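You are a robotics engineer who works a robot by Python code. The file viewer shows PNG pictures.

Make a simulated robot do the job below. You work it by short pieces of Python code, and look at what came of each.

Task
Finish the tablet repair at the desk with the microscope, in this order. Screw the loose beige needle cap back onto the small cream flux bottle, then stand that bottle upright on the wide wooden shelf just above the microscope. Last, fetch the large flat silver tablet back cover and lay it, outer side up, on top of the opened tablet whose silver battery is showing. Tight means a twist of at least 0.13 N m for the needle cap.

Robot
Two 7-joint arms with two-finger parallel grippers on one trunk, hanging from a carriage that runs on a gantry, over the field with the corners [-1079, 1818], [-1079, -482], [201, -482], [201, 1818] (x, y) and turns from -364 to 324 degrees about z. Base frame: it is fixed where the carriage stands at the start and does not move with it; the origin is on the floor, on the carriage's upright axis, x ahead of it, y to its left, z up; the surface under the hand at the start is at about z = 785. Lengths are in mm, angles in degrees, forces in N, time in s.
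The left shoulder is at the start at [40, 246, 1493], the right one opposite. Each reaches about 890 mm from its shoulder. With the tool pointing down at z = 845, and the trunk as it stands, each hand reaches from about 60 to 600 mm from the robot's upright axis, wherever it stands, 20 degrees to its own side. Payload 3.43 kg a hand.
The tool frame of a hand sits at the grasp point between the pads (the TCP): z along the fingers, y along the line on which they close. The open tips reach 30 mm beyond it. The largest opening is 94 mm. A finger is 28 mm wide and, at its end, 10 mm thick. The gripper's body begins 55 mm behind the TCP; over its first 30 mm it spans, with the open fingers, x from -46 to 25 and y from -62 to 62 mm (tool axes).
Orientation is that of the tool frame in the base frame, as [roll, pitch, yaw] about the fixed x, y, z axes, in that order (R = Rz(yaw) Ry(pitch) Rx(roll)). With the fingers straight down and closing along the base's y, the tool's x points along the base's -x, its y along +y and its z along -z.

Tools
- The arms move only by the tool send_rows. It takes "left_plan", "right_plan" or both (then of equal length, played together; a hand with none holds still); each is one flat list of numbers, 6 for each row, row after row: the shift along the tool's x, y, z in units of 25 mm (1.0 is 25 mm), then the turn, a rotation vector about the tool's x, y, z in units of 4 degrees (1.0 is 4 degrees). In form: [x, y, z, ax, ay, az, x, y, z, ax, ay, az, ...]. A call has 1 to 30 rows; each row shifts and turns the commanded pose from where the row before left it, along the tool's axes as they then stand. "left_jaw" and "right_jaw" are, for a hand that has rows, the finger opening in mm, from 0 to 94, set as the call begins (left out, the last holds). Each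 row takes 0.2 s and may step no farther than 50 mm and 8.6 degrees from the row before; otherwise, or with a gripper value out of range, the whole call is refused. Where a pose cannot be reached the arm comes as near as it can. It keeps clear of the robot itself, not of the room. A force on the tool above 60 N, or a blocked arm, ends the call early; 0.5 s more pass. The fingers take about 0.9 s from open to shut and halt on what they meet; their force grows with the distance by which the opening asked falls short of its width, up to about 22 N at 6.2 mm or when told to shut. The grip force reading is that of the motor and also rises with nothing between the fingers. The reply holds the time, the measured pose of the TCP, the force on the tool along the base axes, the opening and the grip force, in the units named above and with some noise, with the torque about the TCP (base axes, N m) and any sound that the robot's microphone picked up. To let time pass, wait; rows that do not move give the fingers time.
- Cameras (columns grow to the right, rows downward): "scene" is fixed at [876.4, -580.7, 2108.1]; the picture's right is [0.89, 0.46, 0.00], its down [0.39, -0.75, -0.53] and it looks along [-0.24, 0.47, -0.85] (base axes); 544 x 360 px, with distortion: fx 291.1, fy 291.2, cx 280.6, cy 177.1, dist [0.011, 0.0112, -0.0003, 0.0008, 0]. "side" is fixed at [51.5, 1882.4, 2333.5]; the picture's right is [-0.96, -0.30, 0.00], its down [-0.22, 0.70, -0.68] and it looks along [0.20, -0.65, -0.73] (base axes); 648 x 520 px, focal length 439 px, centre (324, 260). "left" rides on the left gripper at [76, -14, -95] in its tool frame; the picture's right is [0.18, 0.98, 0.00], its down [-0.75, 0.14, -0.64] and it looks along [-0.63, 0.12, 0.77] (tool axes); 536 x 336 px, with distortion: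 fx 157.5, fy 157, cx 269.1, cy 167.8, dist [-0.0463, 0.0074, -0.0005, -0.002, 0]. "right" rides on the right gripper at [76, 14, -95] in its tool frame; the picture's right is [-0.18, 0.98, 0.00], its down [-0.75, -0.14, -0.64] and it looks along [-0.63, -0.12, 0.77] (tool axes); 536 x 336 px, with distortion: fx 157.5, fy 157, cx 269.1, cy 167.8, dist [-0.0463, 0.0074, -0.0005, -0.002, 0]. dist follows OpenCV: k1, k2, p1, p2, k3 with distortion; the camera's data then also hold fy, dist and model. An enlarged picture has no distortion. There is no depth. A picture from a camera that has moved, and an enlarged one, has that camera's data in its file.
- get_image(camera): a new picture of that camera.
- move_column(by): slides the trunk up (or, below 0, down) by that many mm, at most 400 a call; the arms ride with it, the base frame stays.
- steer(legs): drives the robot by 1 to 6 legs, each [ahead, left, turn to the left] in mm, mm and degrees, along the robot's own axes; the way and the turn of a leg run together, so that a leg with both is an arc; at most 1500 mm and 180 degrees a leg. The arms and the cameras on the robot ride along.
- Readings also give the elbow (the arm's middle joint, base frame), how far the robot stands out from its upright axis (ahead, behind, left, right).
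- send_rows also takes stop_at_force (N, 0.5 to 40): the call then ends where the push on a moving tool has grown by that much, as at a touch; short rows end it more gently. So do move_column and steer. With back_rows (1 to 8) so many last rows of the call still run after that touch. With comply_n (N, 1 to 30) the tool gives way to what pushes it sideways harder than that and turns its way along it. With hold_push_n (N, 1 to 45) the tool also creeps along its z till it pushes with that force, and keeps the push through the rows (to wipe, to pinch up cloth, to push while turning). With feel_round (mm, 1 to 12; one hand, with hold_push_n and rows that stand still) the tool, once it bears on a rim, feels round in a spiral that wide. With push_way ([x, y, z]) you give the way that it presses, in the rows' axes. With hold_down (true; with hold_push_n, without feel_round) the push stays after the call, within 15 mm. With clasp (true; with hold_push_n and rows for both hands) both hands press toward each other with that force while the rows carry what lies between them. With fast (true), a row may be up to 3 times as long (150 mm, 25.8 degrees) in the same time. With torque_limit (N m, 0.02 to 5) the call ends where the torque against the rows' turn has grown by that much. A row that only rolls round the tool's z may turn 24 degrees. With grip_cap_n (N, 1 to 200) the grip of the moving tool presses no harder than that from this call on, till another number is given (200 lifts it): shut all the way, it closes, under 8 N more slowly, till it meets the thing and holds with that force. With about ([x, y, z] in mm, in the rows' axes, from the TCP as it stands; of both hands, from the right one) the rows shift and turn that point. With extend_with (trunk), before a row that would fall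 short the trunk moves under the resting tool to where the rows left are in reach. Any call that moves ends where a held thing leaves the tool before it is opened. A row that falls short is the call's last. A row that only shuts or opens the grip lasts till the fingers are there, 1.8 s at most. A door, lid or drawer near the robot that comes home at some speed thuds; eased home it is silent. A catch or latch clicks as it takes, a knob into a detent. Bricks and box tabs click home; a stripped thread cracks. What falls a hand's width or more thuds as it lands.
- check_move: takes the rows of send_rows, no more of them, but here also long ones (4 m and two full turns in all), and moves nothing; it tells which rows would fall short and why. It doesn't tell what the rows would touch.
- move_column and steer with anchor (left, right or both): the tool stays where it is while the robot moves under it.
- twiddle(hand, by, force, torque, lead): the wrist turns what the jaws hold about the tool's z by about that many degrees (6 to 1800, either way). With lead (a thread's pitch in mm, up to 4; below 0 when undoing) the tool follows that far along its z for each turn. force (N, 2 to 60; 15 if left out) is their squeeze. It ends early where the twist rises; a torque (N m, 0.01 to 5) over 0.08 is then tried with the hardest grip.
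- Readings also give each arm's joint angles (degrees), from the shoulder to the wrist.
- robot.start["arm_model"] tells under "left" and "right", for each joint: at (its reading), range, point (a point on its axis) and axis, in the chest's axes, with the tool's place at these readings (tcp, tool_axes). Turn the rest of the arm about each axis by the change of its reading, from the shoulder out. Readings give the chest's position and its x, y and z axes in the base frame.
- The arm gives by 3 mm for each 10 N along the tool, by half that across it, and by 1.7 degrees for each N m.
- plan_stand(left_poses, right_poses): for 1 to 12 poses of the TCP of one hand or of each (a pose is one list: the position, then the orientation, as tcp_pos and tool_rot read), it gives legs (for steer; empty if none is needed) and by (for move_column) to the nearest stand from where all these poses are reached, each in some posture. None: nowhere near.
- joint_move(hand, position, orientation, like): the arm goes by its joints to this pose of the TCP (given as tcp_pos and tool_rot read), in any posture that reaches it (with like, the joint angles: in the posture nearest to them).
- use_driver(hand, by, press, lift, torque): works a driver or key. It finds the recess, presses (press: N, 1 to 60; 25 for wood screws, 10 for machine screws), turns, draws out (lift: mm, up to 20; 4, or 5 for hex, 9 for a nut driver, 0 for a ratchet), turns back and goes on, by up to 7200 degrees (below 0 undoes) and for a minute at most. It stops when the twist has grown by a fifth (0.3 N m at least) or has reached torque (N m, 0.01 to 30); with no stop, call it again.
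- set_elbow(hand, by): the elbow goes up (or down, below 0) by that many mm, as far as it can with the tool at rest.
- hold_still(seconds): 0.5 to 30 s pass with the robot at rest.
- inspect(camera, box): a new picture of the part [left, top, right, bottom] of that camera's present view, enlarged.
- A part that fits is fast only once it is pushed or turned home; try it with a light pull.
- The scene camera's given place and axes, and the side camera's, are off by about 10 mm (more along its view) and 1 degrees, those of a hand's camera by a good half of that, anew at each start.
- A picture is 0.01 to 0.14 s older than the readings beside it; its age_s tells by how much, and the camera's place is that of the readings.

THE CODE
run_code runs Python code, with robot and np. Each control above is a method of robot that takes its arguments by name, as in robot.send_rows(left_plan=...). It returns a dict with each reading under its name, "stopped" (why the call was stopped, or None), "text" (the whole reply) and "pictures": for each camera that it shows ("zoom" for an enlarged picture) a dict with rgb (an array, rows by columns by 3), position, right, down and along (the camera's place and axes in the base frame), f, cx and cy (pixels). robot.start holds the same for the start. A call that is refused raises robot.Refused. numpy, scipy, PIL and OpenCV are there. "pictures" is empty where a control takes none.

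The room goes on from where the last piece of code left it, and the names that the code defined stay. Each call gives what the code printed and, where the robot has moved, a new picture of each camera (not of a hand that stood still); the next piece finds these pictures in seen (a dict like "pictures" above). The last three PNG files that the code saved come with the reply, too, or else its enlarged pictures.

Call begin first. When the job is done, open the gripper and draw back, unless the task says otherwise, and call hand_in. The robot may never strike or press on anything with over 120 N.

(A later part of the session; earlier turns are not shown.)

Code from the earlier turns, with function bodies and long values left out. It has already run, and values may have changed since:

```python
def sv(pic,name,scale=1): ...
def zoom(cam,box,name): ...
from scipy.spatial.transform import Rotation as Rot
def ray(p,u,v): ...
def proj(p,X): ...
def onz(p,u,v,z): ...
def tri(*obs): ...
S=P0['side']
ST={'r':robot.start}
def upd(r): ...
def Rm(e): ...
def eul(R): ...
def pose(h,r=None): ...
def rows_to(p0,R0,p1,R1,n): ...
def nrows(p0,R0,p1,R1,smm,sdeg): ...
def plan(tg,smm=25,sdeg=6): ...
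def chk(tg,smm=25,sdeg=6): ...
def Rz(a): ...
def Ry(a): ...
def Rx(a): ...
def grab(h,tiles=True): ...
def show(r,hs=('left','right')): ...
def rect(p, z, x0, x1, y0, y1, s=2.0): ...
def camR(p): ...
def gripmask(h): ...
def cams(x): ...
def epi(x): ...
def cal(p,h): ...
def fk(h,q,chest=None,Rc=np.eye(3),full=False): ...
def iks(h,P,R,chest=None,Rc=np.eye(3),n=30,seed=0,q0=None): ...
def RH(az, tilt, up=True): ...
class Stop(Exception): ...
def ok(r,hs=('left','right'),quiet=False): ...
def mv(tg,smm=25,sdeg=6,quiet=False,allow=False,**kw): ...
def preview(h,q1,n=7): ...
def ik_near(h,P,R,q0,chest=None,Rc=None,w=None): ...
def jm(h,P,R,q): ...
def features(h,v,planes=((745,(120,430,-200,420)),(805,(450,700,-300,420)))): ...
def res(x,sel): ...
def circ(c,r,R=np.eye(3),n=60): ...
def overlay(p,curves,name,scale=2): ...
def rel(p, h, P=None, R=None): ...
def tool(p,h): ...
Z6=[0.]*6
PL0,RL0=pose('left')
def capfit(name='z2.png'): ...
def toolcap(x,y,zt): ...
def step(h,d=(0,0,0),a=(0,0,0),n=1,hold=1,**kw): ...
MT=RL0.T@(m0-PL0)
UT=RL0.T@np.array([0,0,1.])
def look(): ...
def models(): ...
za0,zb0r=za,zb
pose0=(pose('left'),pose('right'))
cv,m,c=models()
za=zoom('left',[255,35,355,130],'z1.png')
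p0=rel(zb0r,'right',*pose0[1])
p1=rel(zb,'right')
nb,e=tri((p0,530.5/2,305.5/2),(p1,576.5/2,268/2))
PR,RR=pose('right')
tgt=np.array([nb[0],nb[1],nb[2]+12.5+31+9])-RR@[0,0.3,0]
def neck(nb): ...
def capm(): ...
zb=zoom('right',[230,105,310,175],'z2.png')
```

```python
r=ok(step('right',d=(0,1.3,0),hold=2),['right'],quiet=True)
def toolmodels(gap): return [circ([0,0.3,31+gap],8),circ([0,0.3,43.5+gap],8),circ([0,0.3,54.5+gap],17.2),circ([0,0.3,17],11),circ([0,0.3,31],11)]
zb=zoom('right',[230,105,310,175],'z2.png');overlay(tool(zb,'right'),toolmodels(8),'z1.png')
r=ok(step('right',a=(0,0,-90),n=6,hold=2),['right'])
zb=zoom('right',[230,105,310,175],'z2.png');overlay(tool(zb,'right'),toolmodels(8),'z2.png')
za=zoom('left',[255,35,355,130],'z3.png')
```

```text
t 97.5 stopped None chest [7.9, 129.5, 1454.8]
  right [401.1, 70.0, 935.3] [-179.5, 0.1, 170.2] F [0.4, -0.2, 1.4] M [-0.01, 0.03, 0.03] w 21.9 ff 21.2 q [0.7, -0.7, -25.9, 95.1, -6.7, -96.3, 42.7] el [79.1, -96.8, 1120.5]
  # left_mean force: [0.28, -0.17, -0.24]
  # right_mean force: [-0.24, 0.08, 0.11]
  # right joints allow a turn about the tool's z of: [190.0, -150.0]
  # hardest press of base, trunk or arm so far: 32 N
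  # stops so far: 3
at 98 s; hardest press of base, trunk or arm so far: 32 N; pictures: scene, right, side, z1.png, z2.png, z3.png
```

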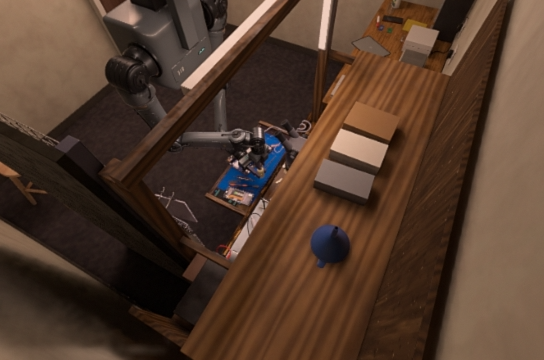

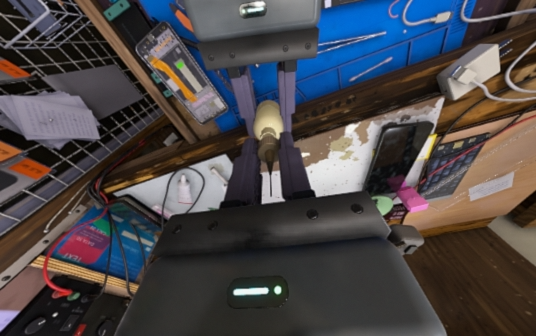

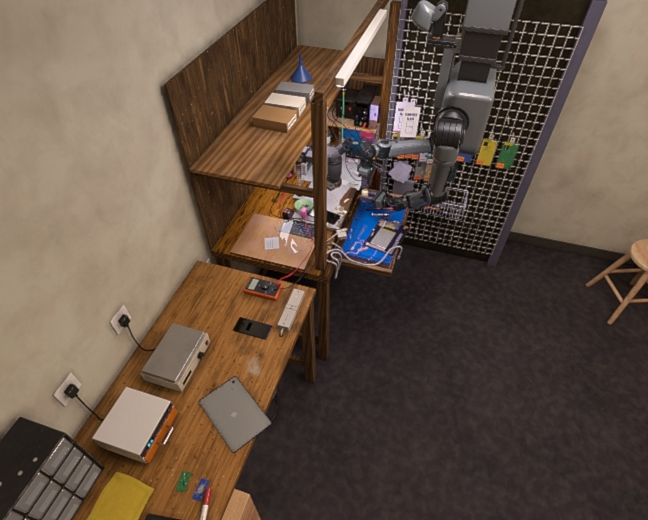

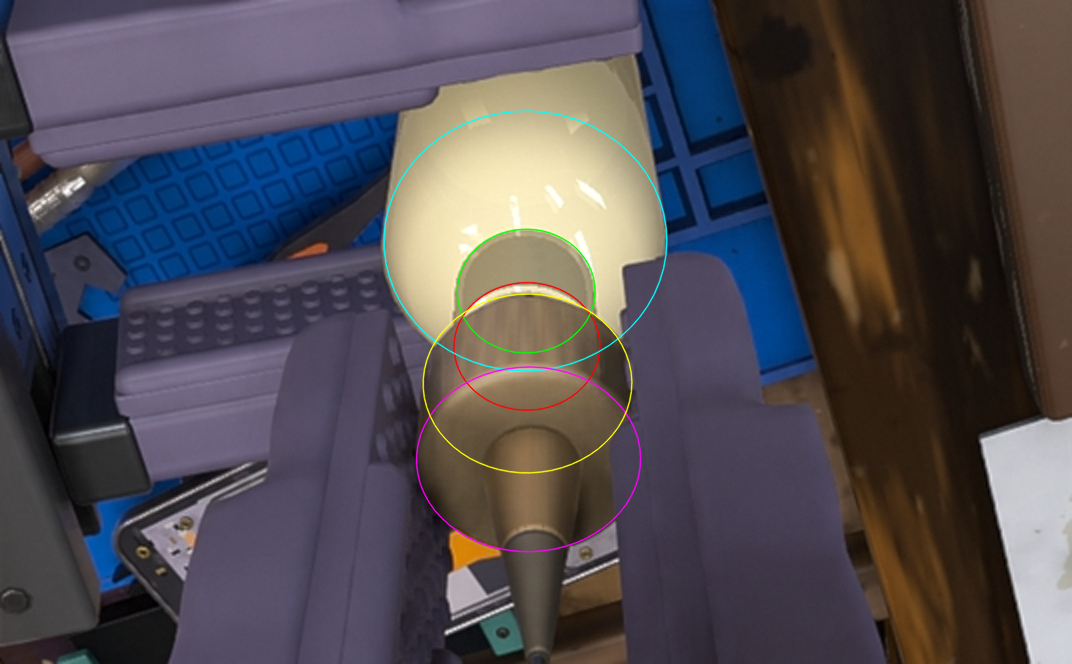

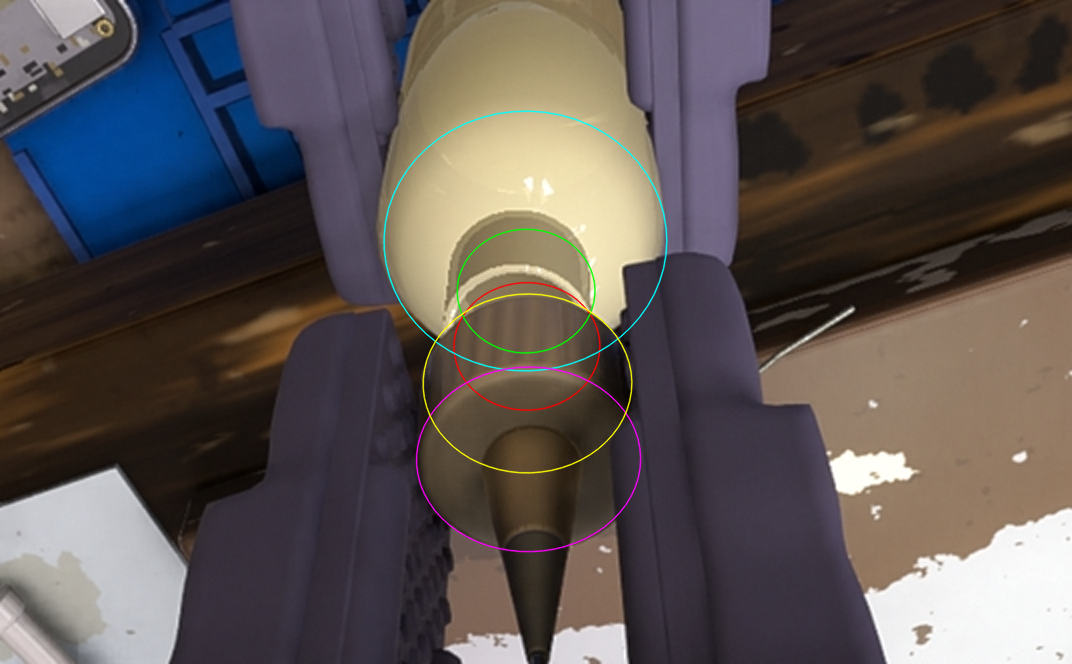

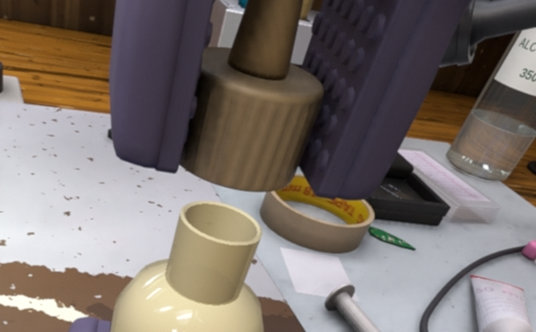

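```python
r=ok(step('right',d=(1.5,-0.8,6),n=3,hold=2,stop_at_force=3),['right'])
zb=zoom('right',[230,105,310,175],'z2.png');overlay(tool(zb,'right'),toolmodels(3),'z2.png')
za=zoom('left',[255,50,345,130],'z3.png');sv(za,'z3.png',2)
zc=zoom('side',[345,175,385,207],'z1.png')
```

```text
t 98.7 stopped None chest [7.9, 129.5, 1454.8]
  right [399.4, 68.1, 929.6] [-179.5, 0.1, 170.1] F [0.2, 0.0, 0.5] M [0.01, -0.04, 0.01] w 21.9 ff 21.1 q [0.3, -0.5, -26.0, 94.6, -6.6, -95.3, 42.8] el [80.5, -100.0, 1117.6]
  # left_mean force: [0.12, 0.17, -0.56]
  # right_mean force: [0.55, 0.34, 0.1]
  # right joints allow a turn about the tool's z of: [190.0, -270.0]
  # hardest press of base, trunk or arm so far: 32 N
  # stops so far: 3
at 99 s; hardest press of base, trunk or arm so far: 32 N; pictures: scene, right, side, z2.png, z3.png, z1.png
```

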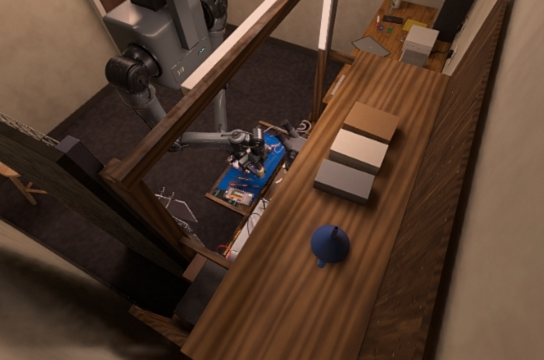

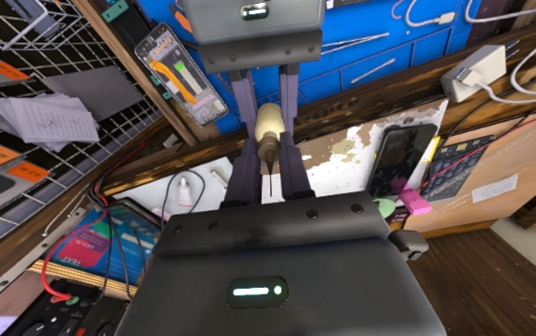

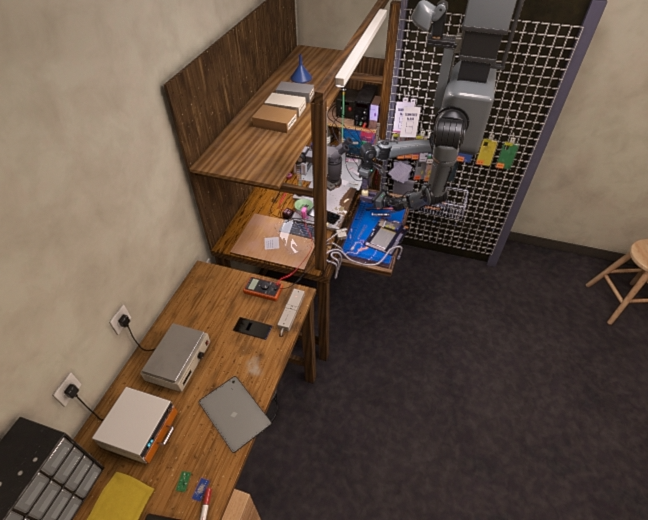

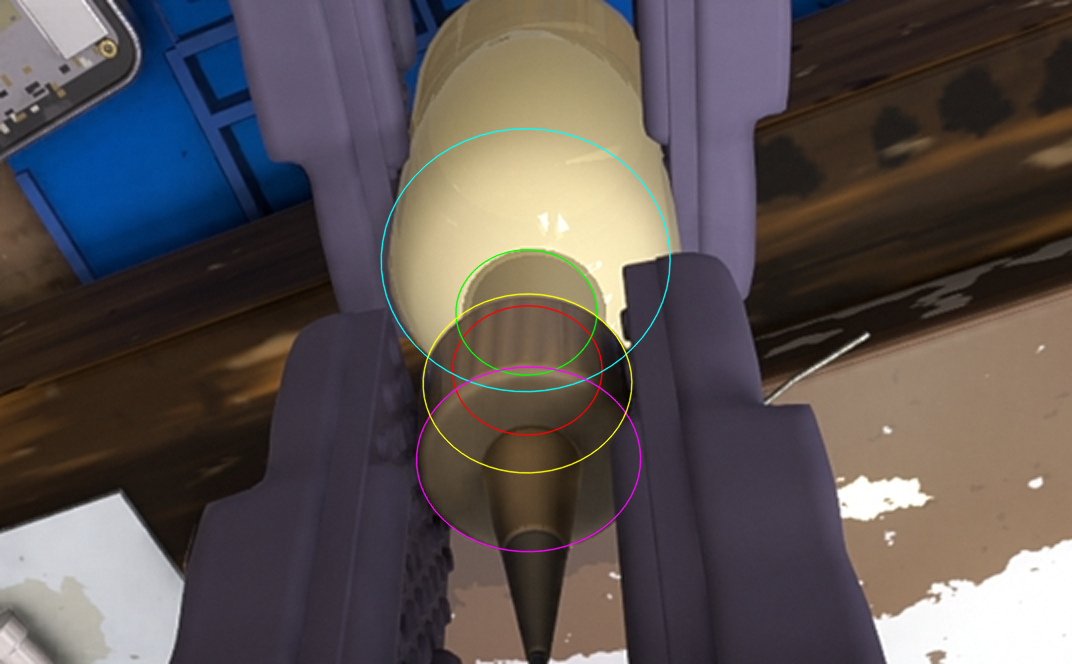

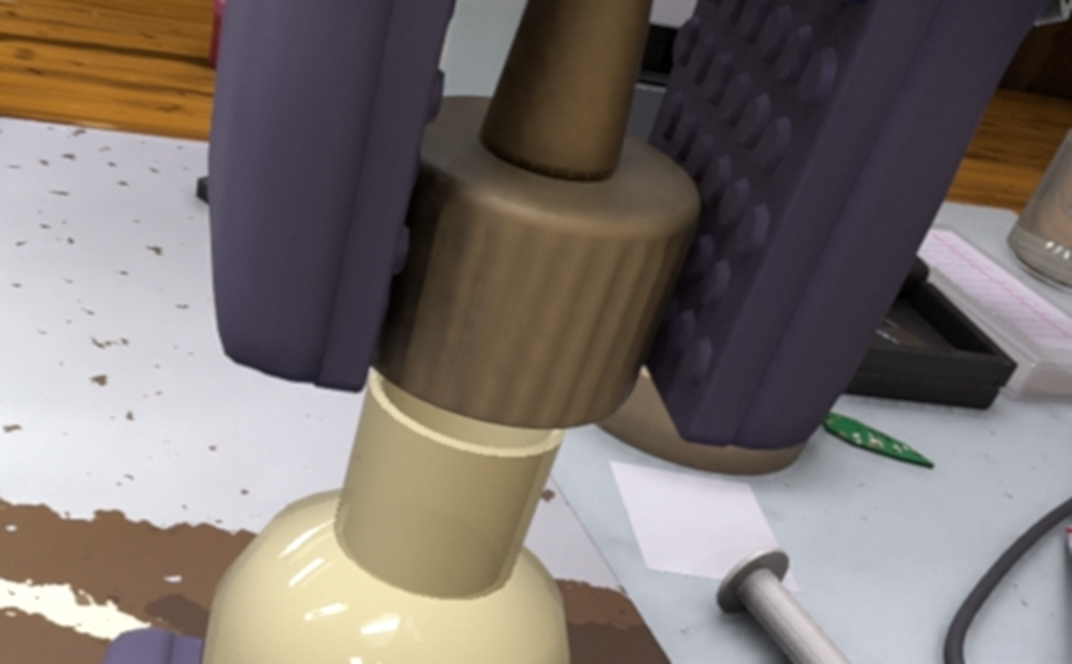

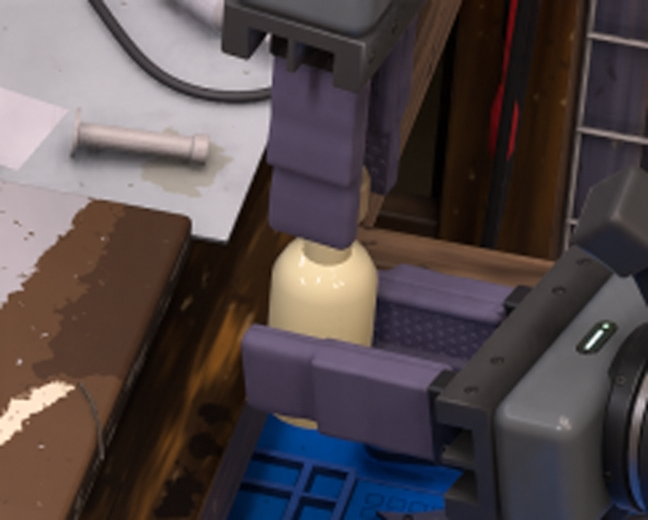

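```python
r=ok(step('right',d=(0,0.7,0),hold=2),['right'],quiet=True)
za=zoom('left',[255,50,345,130],'z1.png')
r=upd(step('right',d=(0,0,10),n=10,hold=2,stop_at_force=3));show(r)
zb=zoom('right',[230,105,310,175],'z2.png');overlay(tool(zb,'right'),toolmodels(-6),'z2.png')
za=zoom('left',[255,50,345,130],'z3.png');sv(za,'z3.png',2)
```

```text
t 102.2 stopped None chest [7.9, 129.5, 1454.8]
  left [385.2, 72.8, 845.0] [-179.1, -80.1, -15.9] F [0.0, 1.0, -0.2] M [-0.23, 0.0, -0.03] w 32.8 ff 21.3 q [-2.6, -8.1, -56.6, 44.6, 46.8, 23.7, -157.0] el [51.6, 305.4, 1124.4]
  right [399.8, 67.9, 918.6] [-180.0, 0.0, 170.1] F [0.7, -0.5, 0.3] M [0.15, 0.0, -0.01] w 21.9 ff 21.4 q [0.4, -0.5, -25.9, 92.9, -6.6, -93.5, 42.7] el [80.4, -98.7, 1118.8]
  # left_mean force: [-0.29, 0.62, -0.57]
  # right_mean force: [0.07, -0.75, 0.19]
  # right joints allow a turn about the tool's z of: [200.0, -270.0]
  # hardest press of base, trunk or arm so far: 32 N
  # stops so far: 3
at 102 s; hardest press of base, trunk or arm so far: 32 N; pictures: scene, right, side, z1.png, z2.png, z3.png
```

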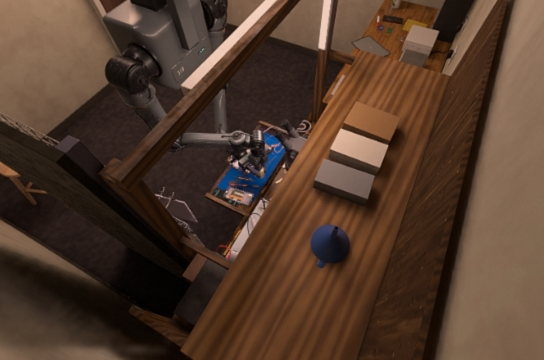

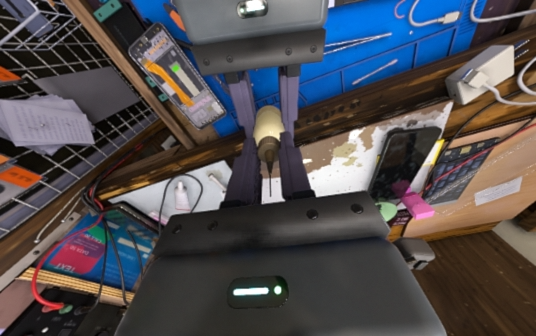

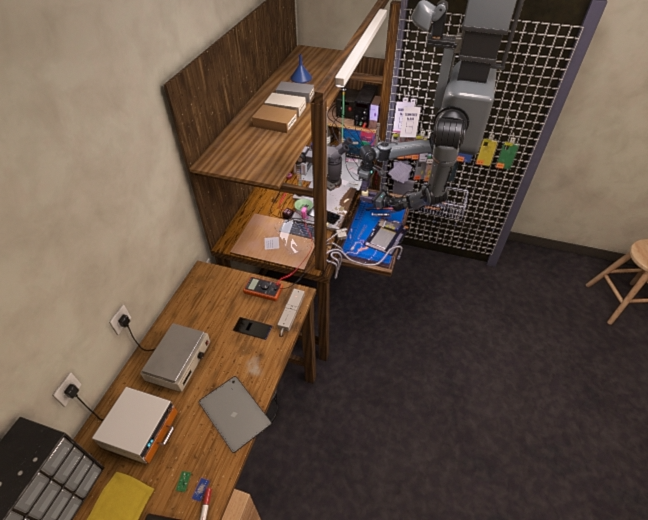

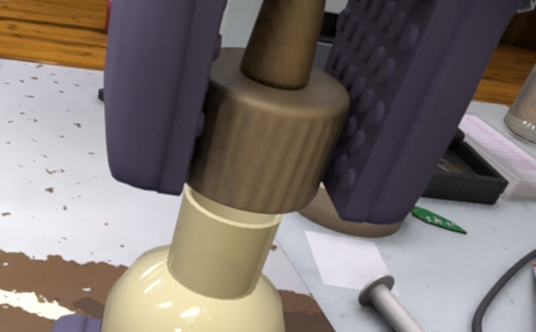

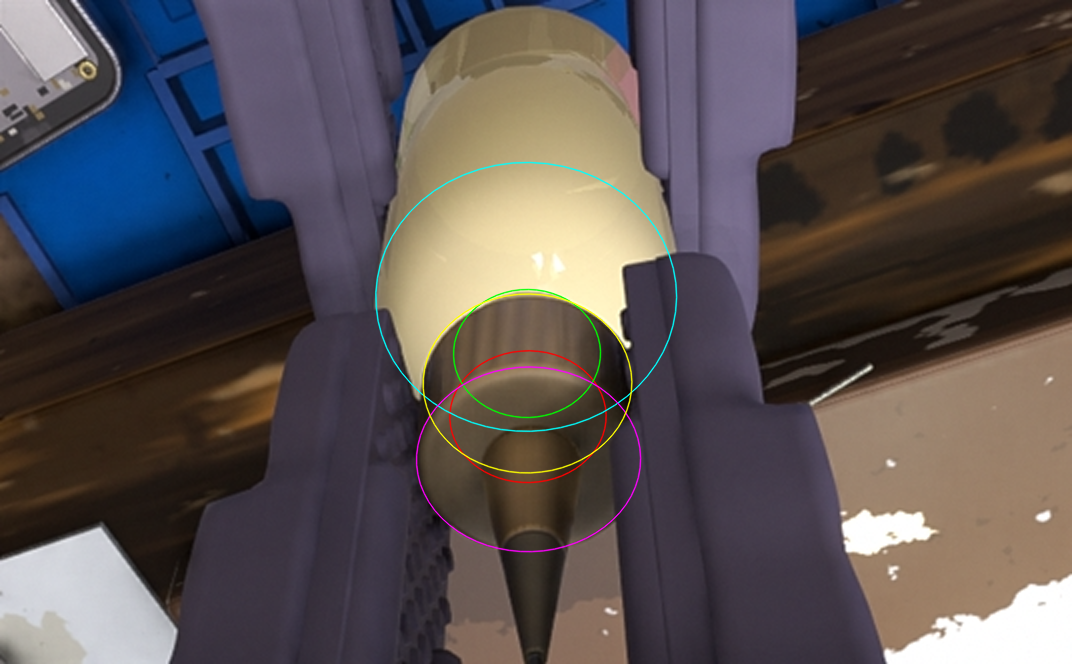

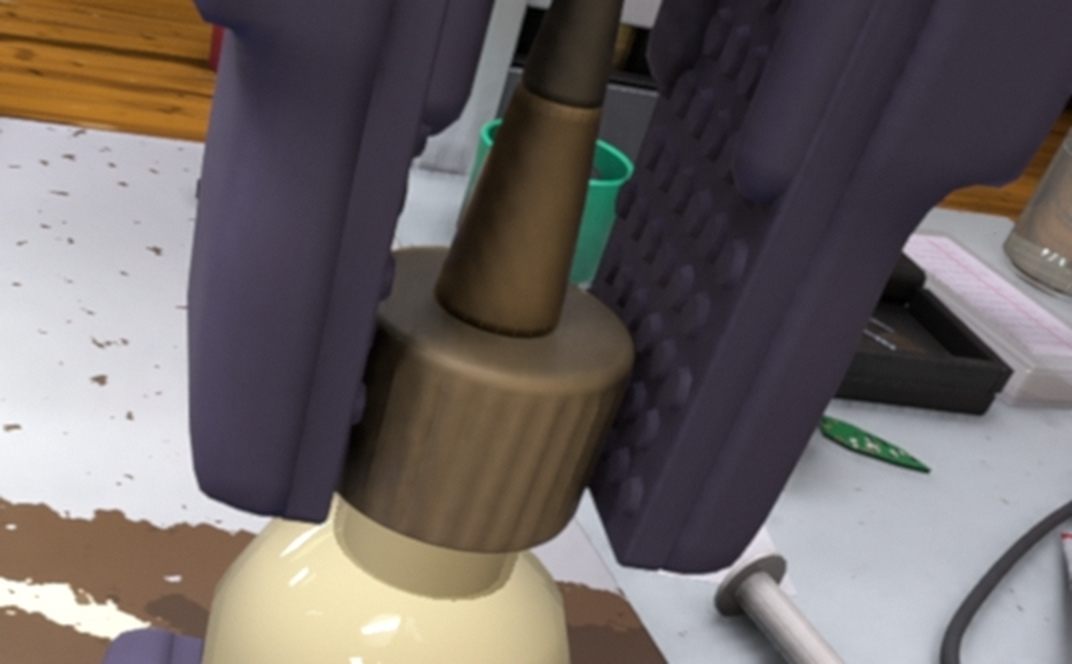

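```python
rows=[0,0,0,0,0,10/4]*17
print(robot.check_move(right_plan=rows)['text'])
r=upd(robot.send_rows(right_plan=Z6*4,hold_push_n=3));show(r)
if not r['stopped']:
    r=upd(robot.send_rows(right_plan=rows+Z6*2,hold_push_n=3,torque_limit=0.12));show(r)
za=zoom('left',[255,50,345,130],'z3.png');sv(za,'z3.png',2)
```

```text
every row is in reach
t 103.2 stopped None chest [7.9, 129.5, 1454.8]
  left [385.5, 73.0, 844.6] [-179.3, -80.1, -15.5] F [0.6, 1.4, -3.3] M [-0.23, 0.01, 0.0] w 32.8 ff 20.9 q [-2.6, -8.1, -56.5, 44.5, 46.7, 23.7, -157.0] el [51.6, 305.4, 1124.4]
  right [400.1, 68.2, 918.1] [-180.0, 0.0, 170.2] F [0.2, -1.3, 2.9] M [0.12, 0.08, 0.0] w 21.9 ff 21.4 q [0.5, -0.5, -26.0, 92.7, -6.5, -93.4, 42.7] el [78.1, -97.4, 1116.5]
  # left_mean force: [0.13, 1.39, -2.51]
  # right_mean force: [-0.45, -1.31, 2.37]
  # right joints allow a turn about the tool's z of: [200.0, -280.0]
  # hardest press of base, trunk or arm so far: 32 N
  # stops so far: 3
t 107.2 stopped None chest [7.8, 129.5, 1454.8]
  left [385.8, 73.0, 844.6] [-178.4, -79.8, -16.4] F [0.9, 1.7, -3.6] M [-0.16, 0.06, 0.02] w 32.8 ff 20.6 q [-2.5, -8.1, -56.6, 44.6, 46.7, 23.5, -157.1] el [51.6, 305.4, 1124.4]
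  right [400.5, 67.7, 915.5] [179.7, 0.1, 0.2] F [-2.0, -2.4, 2.8] M [0.02, 0.05, 0.05] w 21.9 ff 21.1 q [9.0, -2.6, -42.4, 82.6, 75.1, -94.2, 147.3] el [125.5, -76.4, 1126.2]
  # left_mean force: [1.03, 2.0, -2.67]
  # right_mean force: [-1.25, -1.49, 2.51]
  # right joints allow a turn about the tool's z of: [30.0, -360.0]
  # hardest press of base, trunk or arm so far: 32 N
  # stops so far: 3
at 107 s; hardest press of base, trunk or arm so far: 32 N; pictures: scene, right, side, z3.png
```

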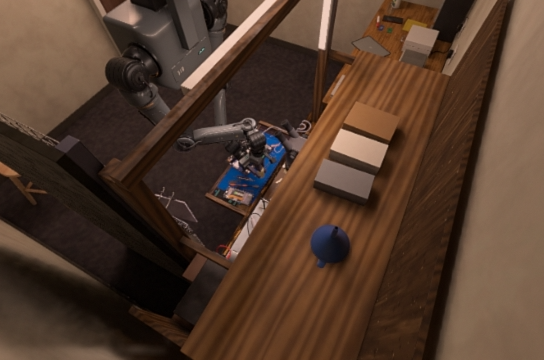

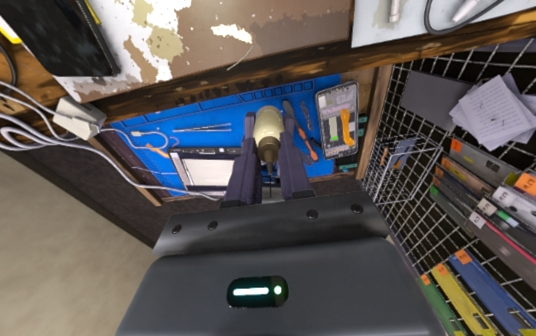

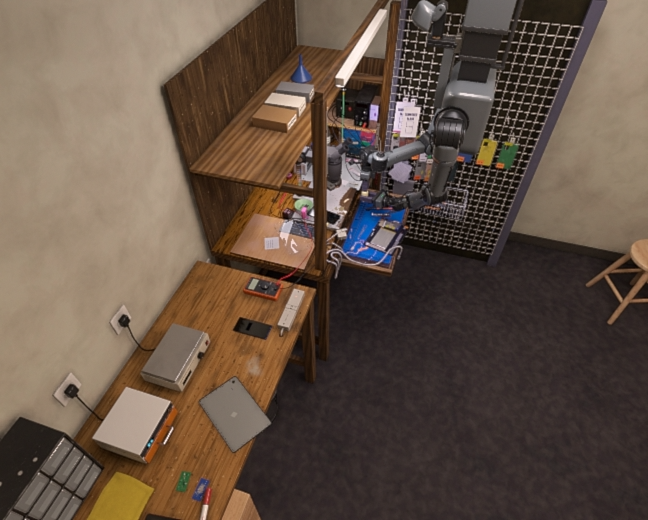

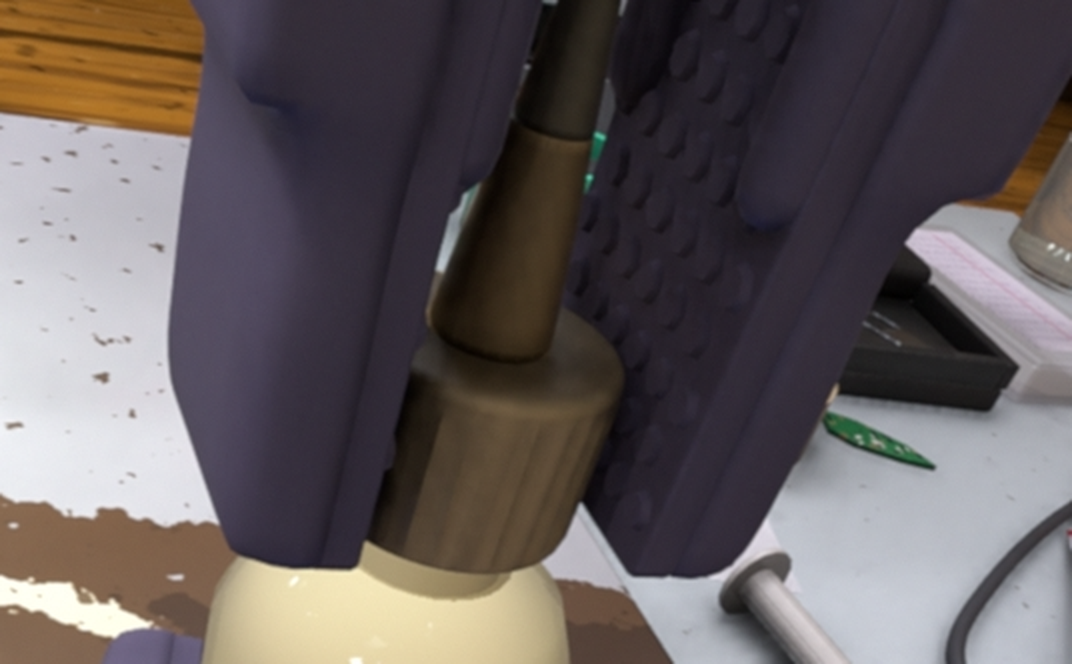

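```python
def stroke(lim,deg=10,n=17,back=170):
    ok(step('right',d=(0,0,-0.8),hold=4,right_jaw=34),['right'],quiet=True)
    ok(step('right',a=(0,0,-back),n=int(np.ceil(back/15)),hold=2),['right'],quiet=True)
    ok(robot.send_rows(right_plan=Z6*6,right_jaw=0,grip_cap_n=200),['left','right'])
    r=upd(robot.send_rows(right_plan=[0,0,0,0,0,deg/4]*n+Z6*2,hold_push_n=2,torque_limit=lim));show(r);return r
r=stroke(0.1,deg=7,n=24)
za=zoom('left',[255,50,345,130],'z3.png');sv(za,'z3.png',2)
```

```text
t 113.6 stopped None chest [7.9, 129.5, 1454.8]
  left [385.5, 73.0, 845.0] [-177.9, -80.0, -17.1] F [0.2, 2.0, -0.8] M [-0.07, 0.0, 0.06] w 32.8 ff 21.1 q [-2.6, -8.1, -56.7, 44.7, 46.8, 23.5, -157.2] el [51.6, 305.4, 1124.4]
  right [400.3, 67.7, 915.8] [-179.7, 0.1, 170.4] F [-0.4, -0.9, -0.8] M [-0.04, 0.02, 0.01] w 21.6 ff 21.8 q [0.6, -0.1, -27.6, 92.6, -1.1, -93.3, 38.6] el [78.9, -100.2, 1118.2]
  # left_mean force: [0.13, 1.34, -0.46]
  # right_mean force: [-0.1, -1.13, -0.03]
  # right joints allow a turn about the tool's z of: [200.0, -270.0]
  # hardest press of base, trunk or arm so far: 32 N
  # stops so far: 3
t 119.4 stopped None chest [7.9, 129.5, 1454.8]
  left [385.6, 72.8, 844.6] [-179.8, -79.9, -15.3] F [-0.4, 0.9, -3.0] M [-0.23, 0.11, -0.09] w 32.8 ff 20.5 q [-2.5, -8.0, -56.6, 44.7, 46.6, 23.6, -157.0] el [51.6, 305.4, 1124.4]
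  right [400.3, 68.9, 913.5] [-179.9, -0.1, 2.3] F [-1.5, -0.5, 1.8] M [0.19, 0.0, 0.08] w 21.6 ff 22.0 q [9.2, -3.9, -41.5, 81.1, 79.2, -93.2, 140.2] el [127.6, -70.7, 1126.8]
  # left_mean force: [0.85, 1.37, -2.26]
  # right_mean force: [-1.08, -1.06, 1.9]
  # right joints allow a turn about the tool's z of: [30.0, -360.0]
  # hardest press of base, trunk or arm so far: 32 N
  # stops so far: 3
at 119 s; hardest press of base, trunk or arm so far: 32 N; pictures: scene, side, z3.png
```

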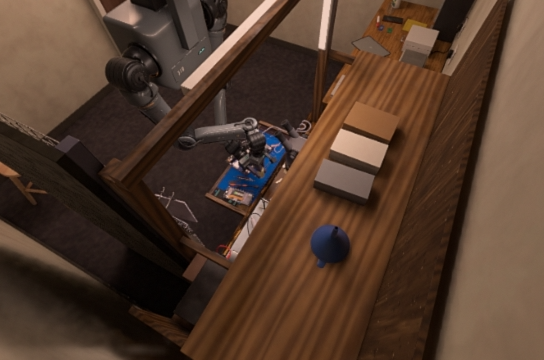

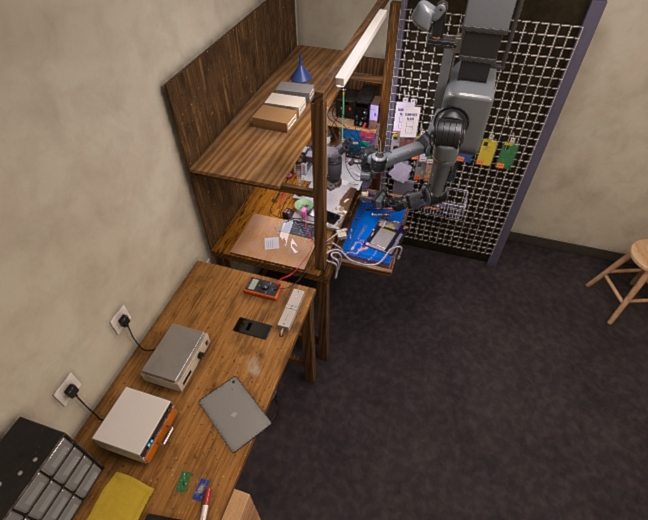

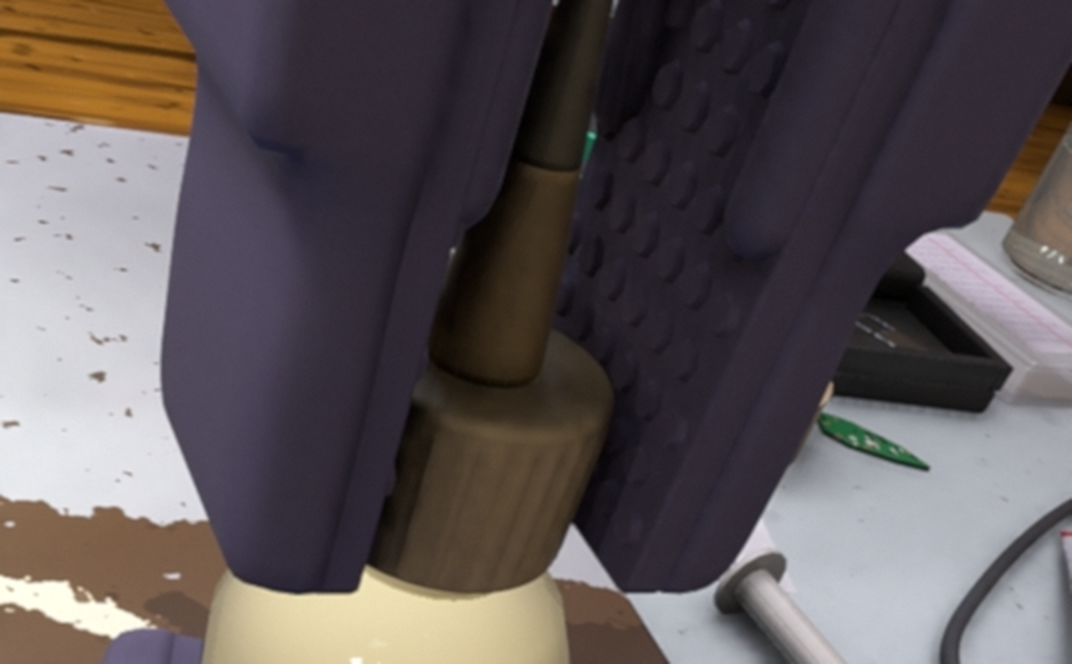

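```python
def tq(n=4):
    Ms=[]
    for i in range(n):
        r=upd(robot.hold_still(seconds=0.5))
        PL,RL=pose('left');PR,RR=pose('right')
        ML=np.array(r['left_moment'])+np.cross((PL-PR)/1000,np.array(r['left_mean force']))
        Ms.append([r['right_moment'][2],ML[2]])
    return np.mean(Ms,0)
np.set_printoptions(precision=3)
print('now',tq())
ok(step('right',d=(0,0,-0.8),hold=4,right_jaw=34),['right'],quiet=True)
ok(step('right',a=(0,0,-165),n=11,hold=2),['right'],quiet=True)
print('open',tq())
z_a=zoom('left',[255,60,345,130],'z1.png')
ok(robot.send_rows(right_plan=Z6*6,right_jaw=0,grip_cap_n=200),['left','right'])
print('closed',tq())
for i in range(8):
    r=upd(robot.send_rows(right_plan=[0,0,0.0005,0,0,1.5/4]*2+Z6,torque_limit=0.15));t=tq(3)
    print(i,r['stopped'],r['right_tool_rot'][2],t,[l for l in r['text'].split('\n') if 'sound' in l or 'heard' in l])
    if t[0]>0.17 or r['stopped']: break
show(ST['r'])
z_b=zoom('left',[255,60,345,130],'z2.png')
```

```text
now [ 0.072 -0.068]
open [-0.003 -0.008]
t 129.9 stopped None chest [8.3, 129.8, 1456.7]
  left [385.5, 73.1, 845.0] [-178.1, -79.9, -16.9] F [0.1, 2.4, 0.1] M [-0.09, 0.02, 0.08] w 32.8 ff 20.4 q [-2.6, -8.0, -56.7, 44.9, 46.8, 23.4, -157.2] el [49.4, 304.6, 1120.9]
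  right [399.5, 69.4, 913.2] [-179.5, 0.3, 167.2] F [-1.2, -2.3, 0.6] M [-0.08, -0.01, 0.03] w 22.0 ff 22.1 q [0.7, 0.2, -28.3, 92.2, 0.3, -92.9, 41.3] el [80.9, -104.2, 1114.0]
  # left_mean force: [0.33, 1.65, -0.5]
  # right_mean force: [-0.5, -1.75, 0.2]
  # right joints allow a turn about the tool's z of: [200.0, -280.0]
  # hardest press of base, trunk or arm so far: 32 N
  # stops so far: 3
closed [0.    0.006]
0 None 164.5 [ 0.107 -0.1  ] []
1 None 161.4 [ 0.123 -0.108] []
2 None 158.4 [ 0.127 -0.156] []
3 None 155.3 [ 0.163 -0.179] []
4 None 152.5 [ 0.223 -0.219] []
t 143.5 stopped None chest [8.3, 129.8, 1456.7]
  left [385.6, 72.5, 845.2] [-177.6, -79.9, -17.6] F [1.4, 0.6, 0.3] M [-0.05, 0.02, -0.2] w 32.8 ff 21.1 q [-2.6, -7.7, -57.0, 45.2, 46.6, 23.2, -157.3] el [49.4, 307.9, 1119.8]
  right [399.4, 67.9, 913.7] [-179.5, 0.0, 152.5] F [-0.2, -0.3, -0.2] M [0.03, 0.01, 0.25] w 22.0 ff 22.3 q [0.9, 0.2, -29.5, 92.1, 7.1, -93.1, 50.2] el [80.2, -103.5, 1114.4]
  # left_mean force: [1.1, 0.22, 2.1]
  # right_mean force: [-1.2, -0.14, -0.17]
  # hardest press of base, trunk or arm so far: 32 N
  # stops so far: 3
at 144 s; hardest press of base, trunk or arm so far: 32 N; pictures: scene, right, side, z1.png, z2.png
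```

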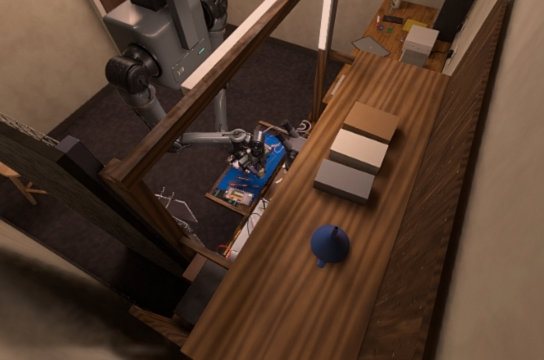

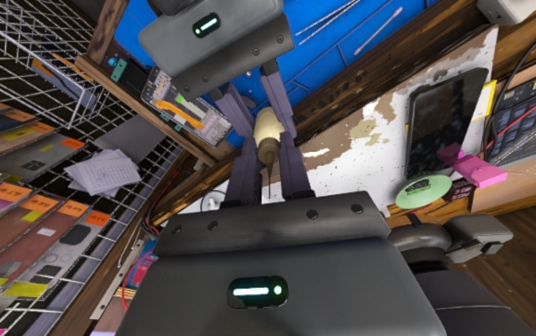

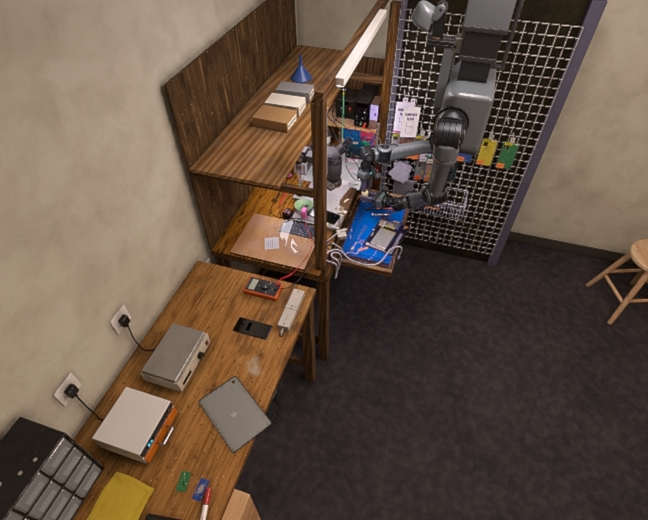

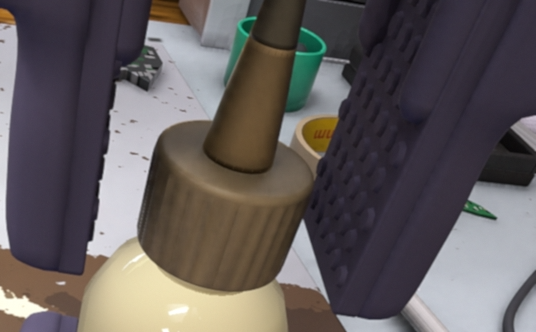

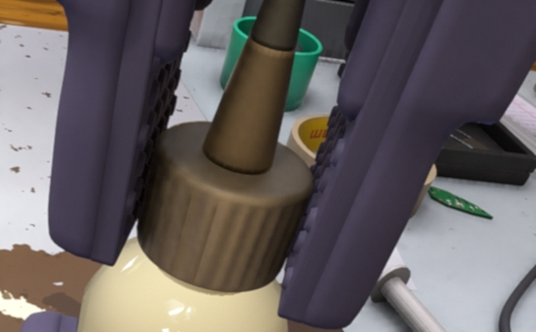

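```python
ok(step('right',hold=5,right_jaw=60),['right'],quiet=True)
ok(step('right',d=(0,0,-25),n=4,hold=1),['right'],quiet=True)
za=zoom('left',[230,10,380,150],'z1.png')
PR,RR=pose('right');PL,RL=pose('left')
r=mv({'left':(PL+75*RR[:,0]*[1,1,0],RL0)},smm=8,stop_at_force=3)
r=mv({'right':([370,-70,960],None)},smm=15)
zb=zoom('left',[230,10,380,190],'z2.png')
zc=zoom('side',[345,175,405,225],'z3.png')
```

```text
t 150.0 stopped None chest [8.3, 129.8, 1456.7]
  left [320.0, 108.0, 845.9] [-177.0, -80.0, -17.9] F [0.2, -0.1, 0.1] M [-0.03, 0.0, -0.04] w 32.8 ff 20.6 q [-10.6, 0.4, -60.6, 56.4, 51.0, 23.1, -157.5] el [-1.7, 349.6, 1120.3]
  # left joints allow a turn about the tool's z of: [50.0, -130.0]
  # hardest press of base, trunk or arm so far: 32 N
  # stops so far: 3
t 152.5 stopped None chest [8.3, 129.9, 1456.8]
  right [369.6, -70.2, 959.1] [-179.7, 0.0, 152.1] F [-0.7, 0.5, -0.4] M [0.01, -0.03, -0.01] w 59.8 ff 0.1 q [-11.4, 1.9, -8.0, 111.6, 0.2, -100.1, 36.3] el [12.9, -124.9, 1117.3]
  # right joints allow a turn about the tool's z of: [180.0, -50.0]
  # hardest press of base, trunk or arm so far: 32 N
  # stops so far: 3
at 152 s; hardest press of base, trunk or arm so far: 32 N; pictures: scene, right, left, side, z1.png, z2.png, z3.png
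```

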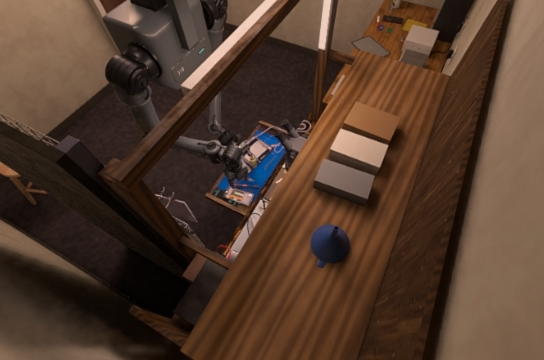

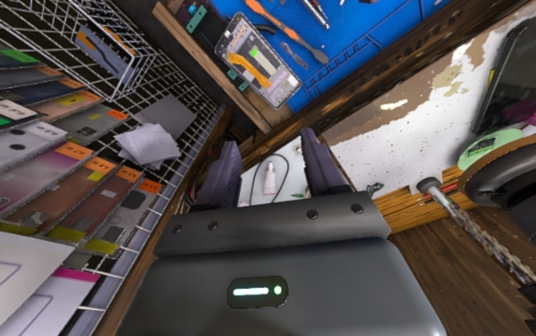

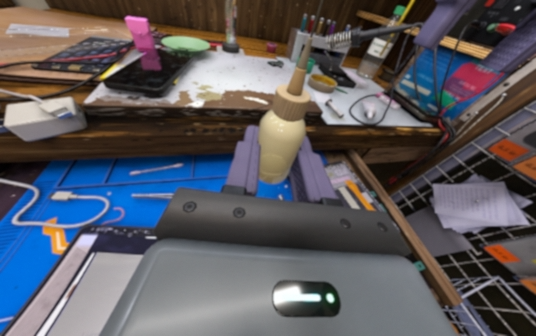

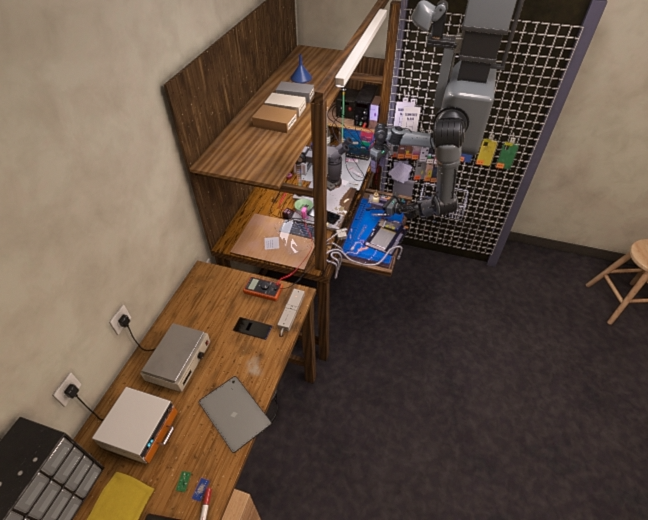

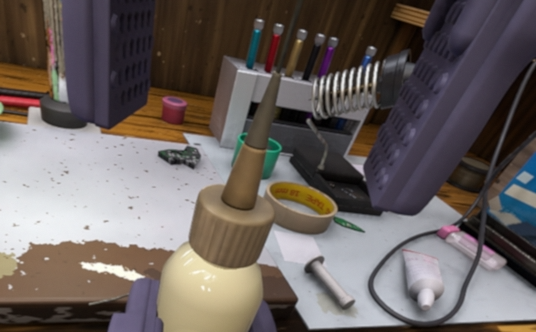

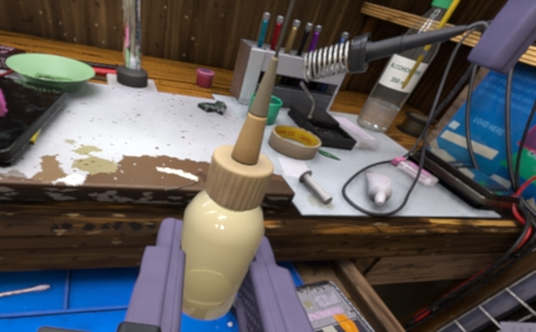

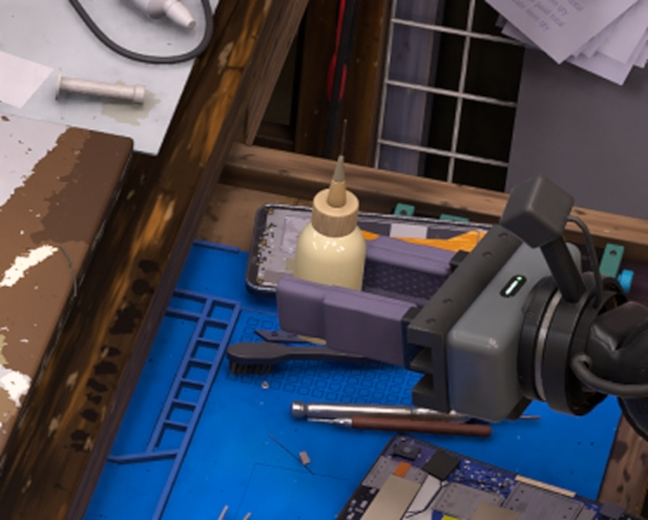

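```python
np.set_printoptions(precision=1)
obs=[([-221.3,126.3,1484],497,11),([-52.6,129.7,1431.6],445,22),([7.4,130.4,1406.4],426,26),([8,129.5,1455],428,13)]
print(tri(*[({**S,'position':S['position']-np.array(c)},u,v) for c,u,v in obs]))
print(ST['r']['stands out'],ST['r']['trunk travel left (down, up)'])
for chest in ([50,130,1600],[0,130,1600],[50,80,1560]):
  for az in (0,-15):
    Rt=Rz(az+15)@RL0
    q,e=ik_near('left',np.array([675,165,1314.]),Rt,[30,35,-50,80,20,-20,-145],chest=chest)
    print(chest,az,q,round(e,2),fk('left',q,chest,full=True)[2][3])
za=zoom('side',[390,0,530,130],'z1.png')
```

```text
(array([196.5,   0.1, 339.2]), array([2.9, 3. , 4.8, 1.6]))
[408.0, 94.0, 315.0, 308.0] [-609.0, 172.0]
[50, 130, 1600] 0 [  27.3    9.8  -59.5   90.9   52.3  -37.2 -168.9] 0.01 [ 259.6  407.4 1306.7]
[50, 130, 1600] -15 [  28.1   21.1  -57.4   97.1   28.2  -34.2 -152.8] 0.01 [ 258.   473.6 1320.6]
[0, 130, 1600] 0 [  33.3    8.3  -58.5   81.2   45.   -36.7 -160.5] 0.01 [ 239.9  398.8 1325.6]
[0, 130, 1600] -15 [  33.1   17.9  -55.3   87.3   22.   -31.  -148. ] 0.0 [ 235.1  456.  1332.9]
[50, 80, 1560] 0 [  28.4   18.1  -56.8  100.8   49.2  -43.6 -167.9] 0.02 [ 261.9  406.5 1277.6]
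[50, 80, 1560] -15 [  28.5   29.3  -52.6  105.3   21.   -38.1 -147. ] 0.01 [ 253.3  470.3 1298.6]
at 152 s; hardest press of base, trunk or arm so far: 32 N; pictures: z1.png
```

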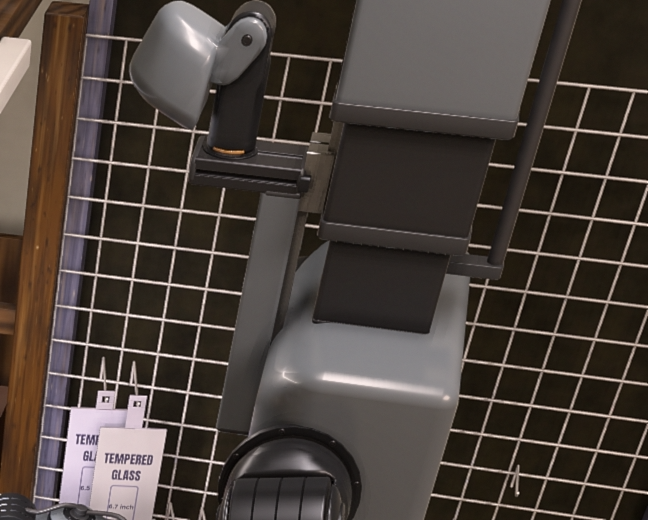

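```python
tg={'left':([360,230,930],RL0)};chk(tg);r=mv(tg,smm=20,quiet=True)
tg={'left':([430,290,1080],RL0)};chk(tg);r=mv(tg,smm=20)
r=ok(robot.move_column(by=150))
tg={'left':([490,280,1380],RL0)};c=chk(tg)
if 'every row' in c['text']: r=mv(tg,smm=20)
VS1=grab('left');sv(VS1['p'],'z1.png',2)
```

```text
every row is in reach
every row is in reach
t 156.7 stopped None chest [8.2, 129.8, 1456.8]
  left [428.6, 289.3, 1078.2] [-177.1, -80.0, -17.9] F [-0.2, 0.0, -0.9] M [-0.02, -0.03, 0.0] w 32.8 ff 20.5 q [-8.1, 43.6, -53.0, 119.1, 41.3, -13.5, -159.3] el [26.5, 591.2, 1191.3]
  # left joints allow a turn about the tool's z of: [10.0, -360.0]
  # hardest press of base, trunk or arm so far: 32 N
  # stops so far: 3
t 159.1 stopped None chest [7.3, 130.3, 1605.6]
  left [429.7, 287.9, 1226.6] [-177.1, -80.0, -17.8] F [-0.6, -0.1, -0.4] M [0.0, 0.03, -0.02] w 32.8 ff 21.0 q [-8.4, 43.3, -52.6, 119.0, 41.0, -13.4, -159.4] el [22.9, 590.9, 1341.2]
  right [368.1, -70.7, 1109.4] [-179.6, 0.0, 152.1] F [-0.2, -0.2, -0.5] M [-0.01, -0.02, -0.03] w 59.8 ff 0.1 q [-11.4, 2.0, -8.1, 111.5, 0.2, -100.1, 36.5] el [15.2, -123.3, 1268.4]
  # hardest press of base, trunk or arm so far: 32 N
  # stops so far: 3
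every row is in reach
t 161.3 stopped None chest [7.2, 130.3, 1605.6]
  left [488.9, 282.3, 1380.9] [-177.2, -79.9, -17.7] F [-0.5, 0.2, -0.2] M [0.04, 0.0, -0.01] w 32.8 ff 20.5 q [5.0, 45.3, -44.4, 134.2, 30.5, -39.7, -156.6] el [87.1, 601.3, 1355.0]
  # left joints allow a turn about the tool's z of: [20.0, -350.0]
  # hardest press of base, trunk or arm so far: 32 N
  # stops so far: 3
at 162 s; hardest press of base, trunk or arm so far: 32 N; pictures: scene, right, left, side, z1.png
```

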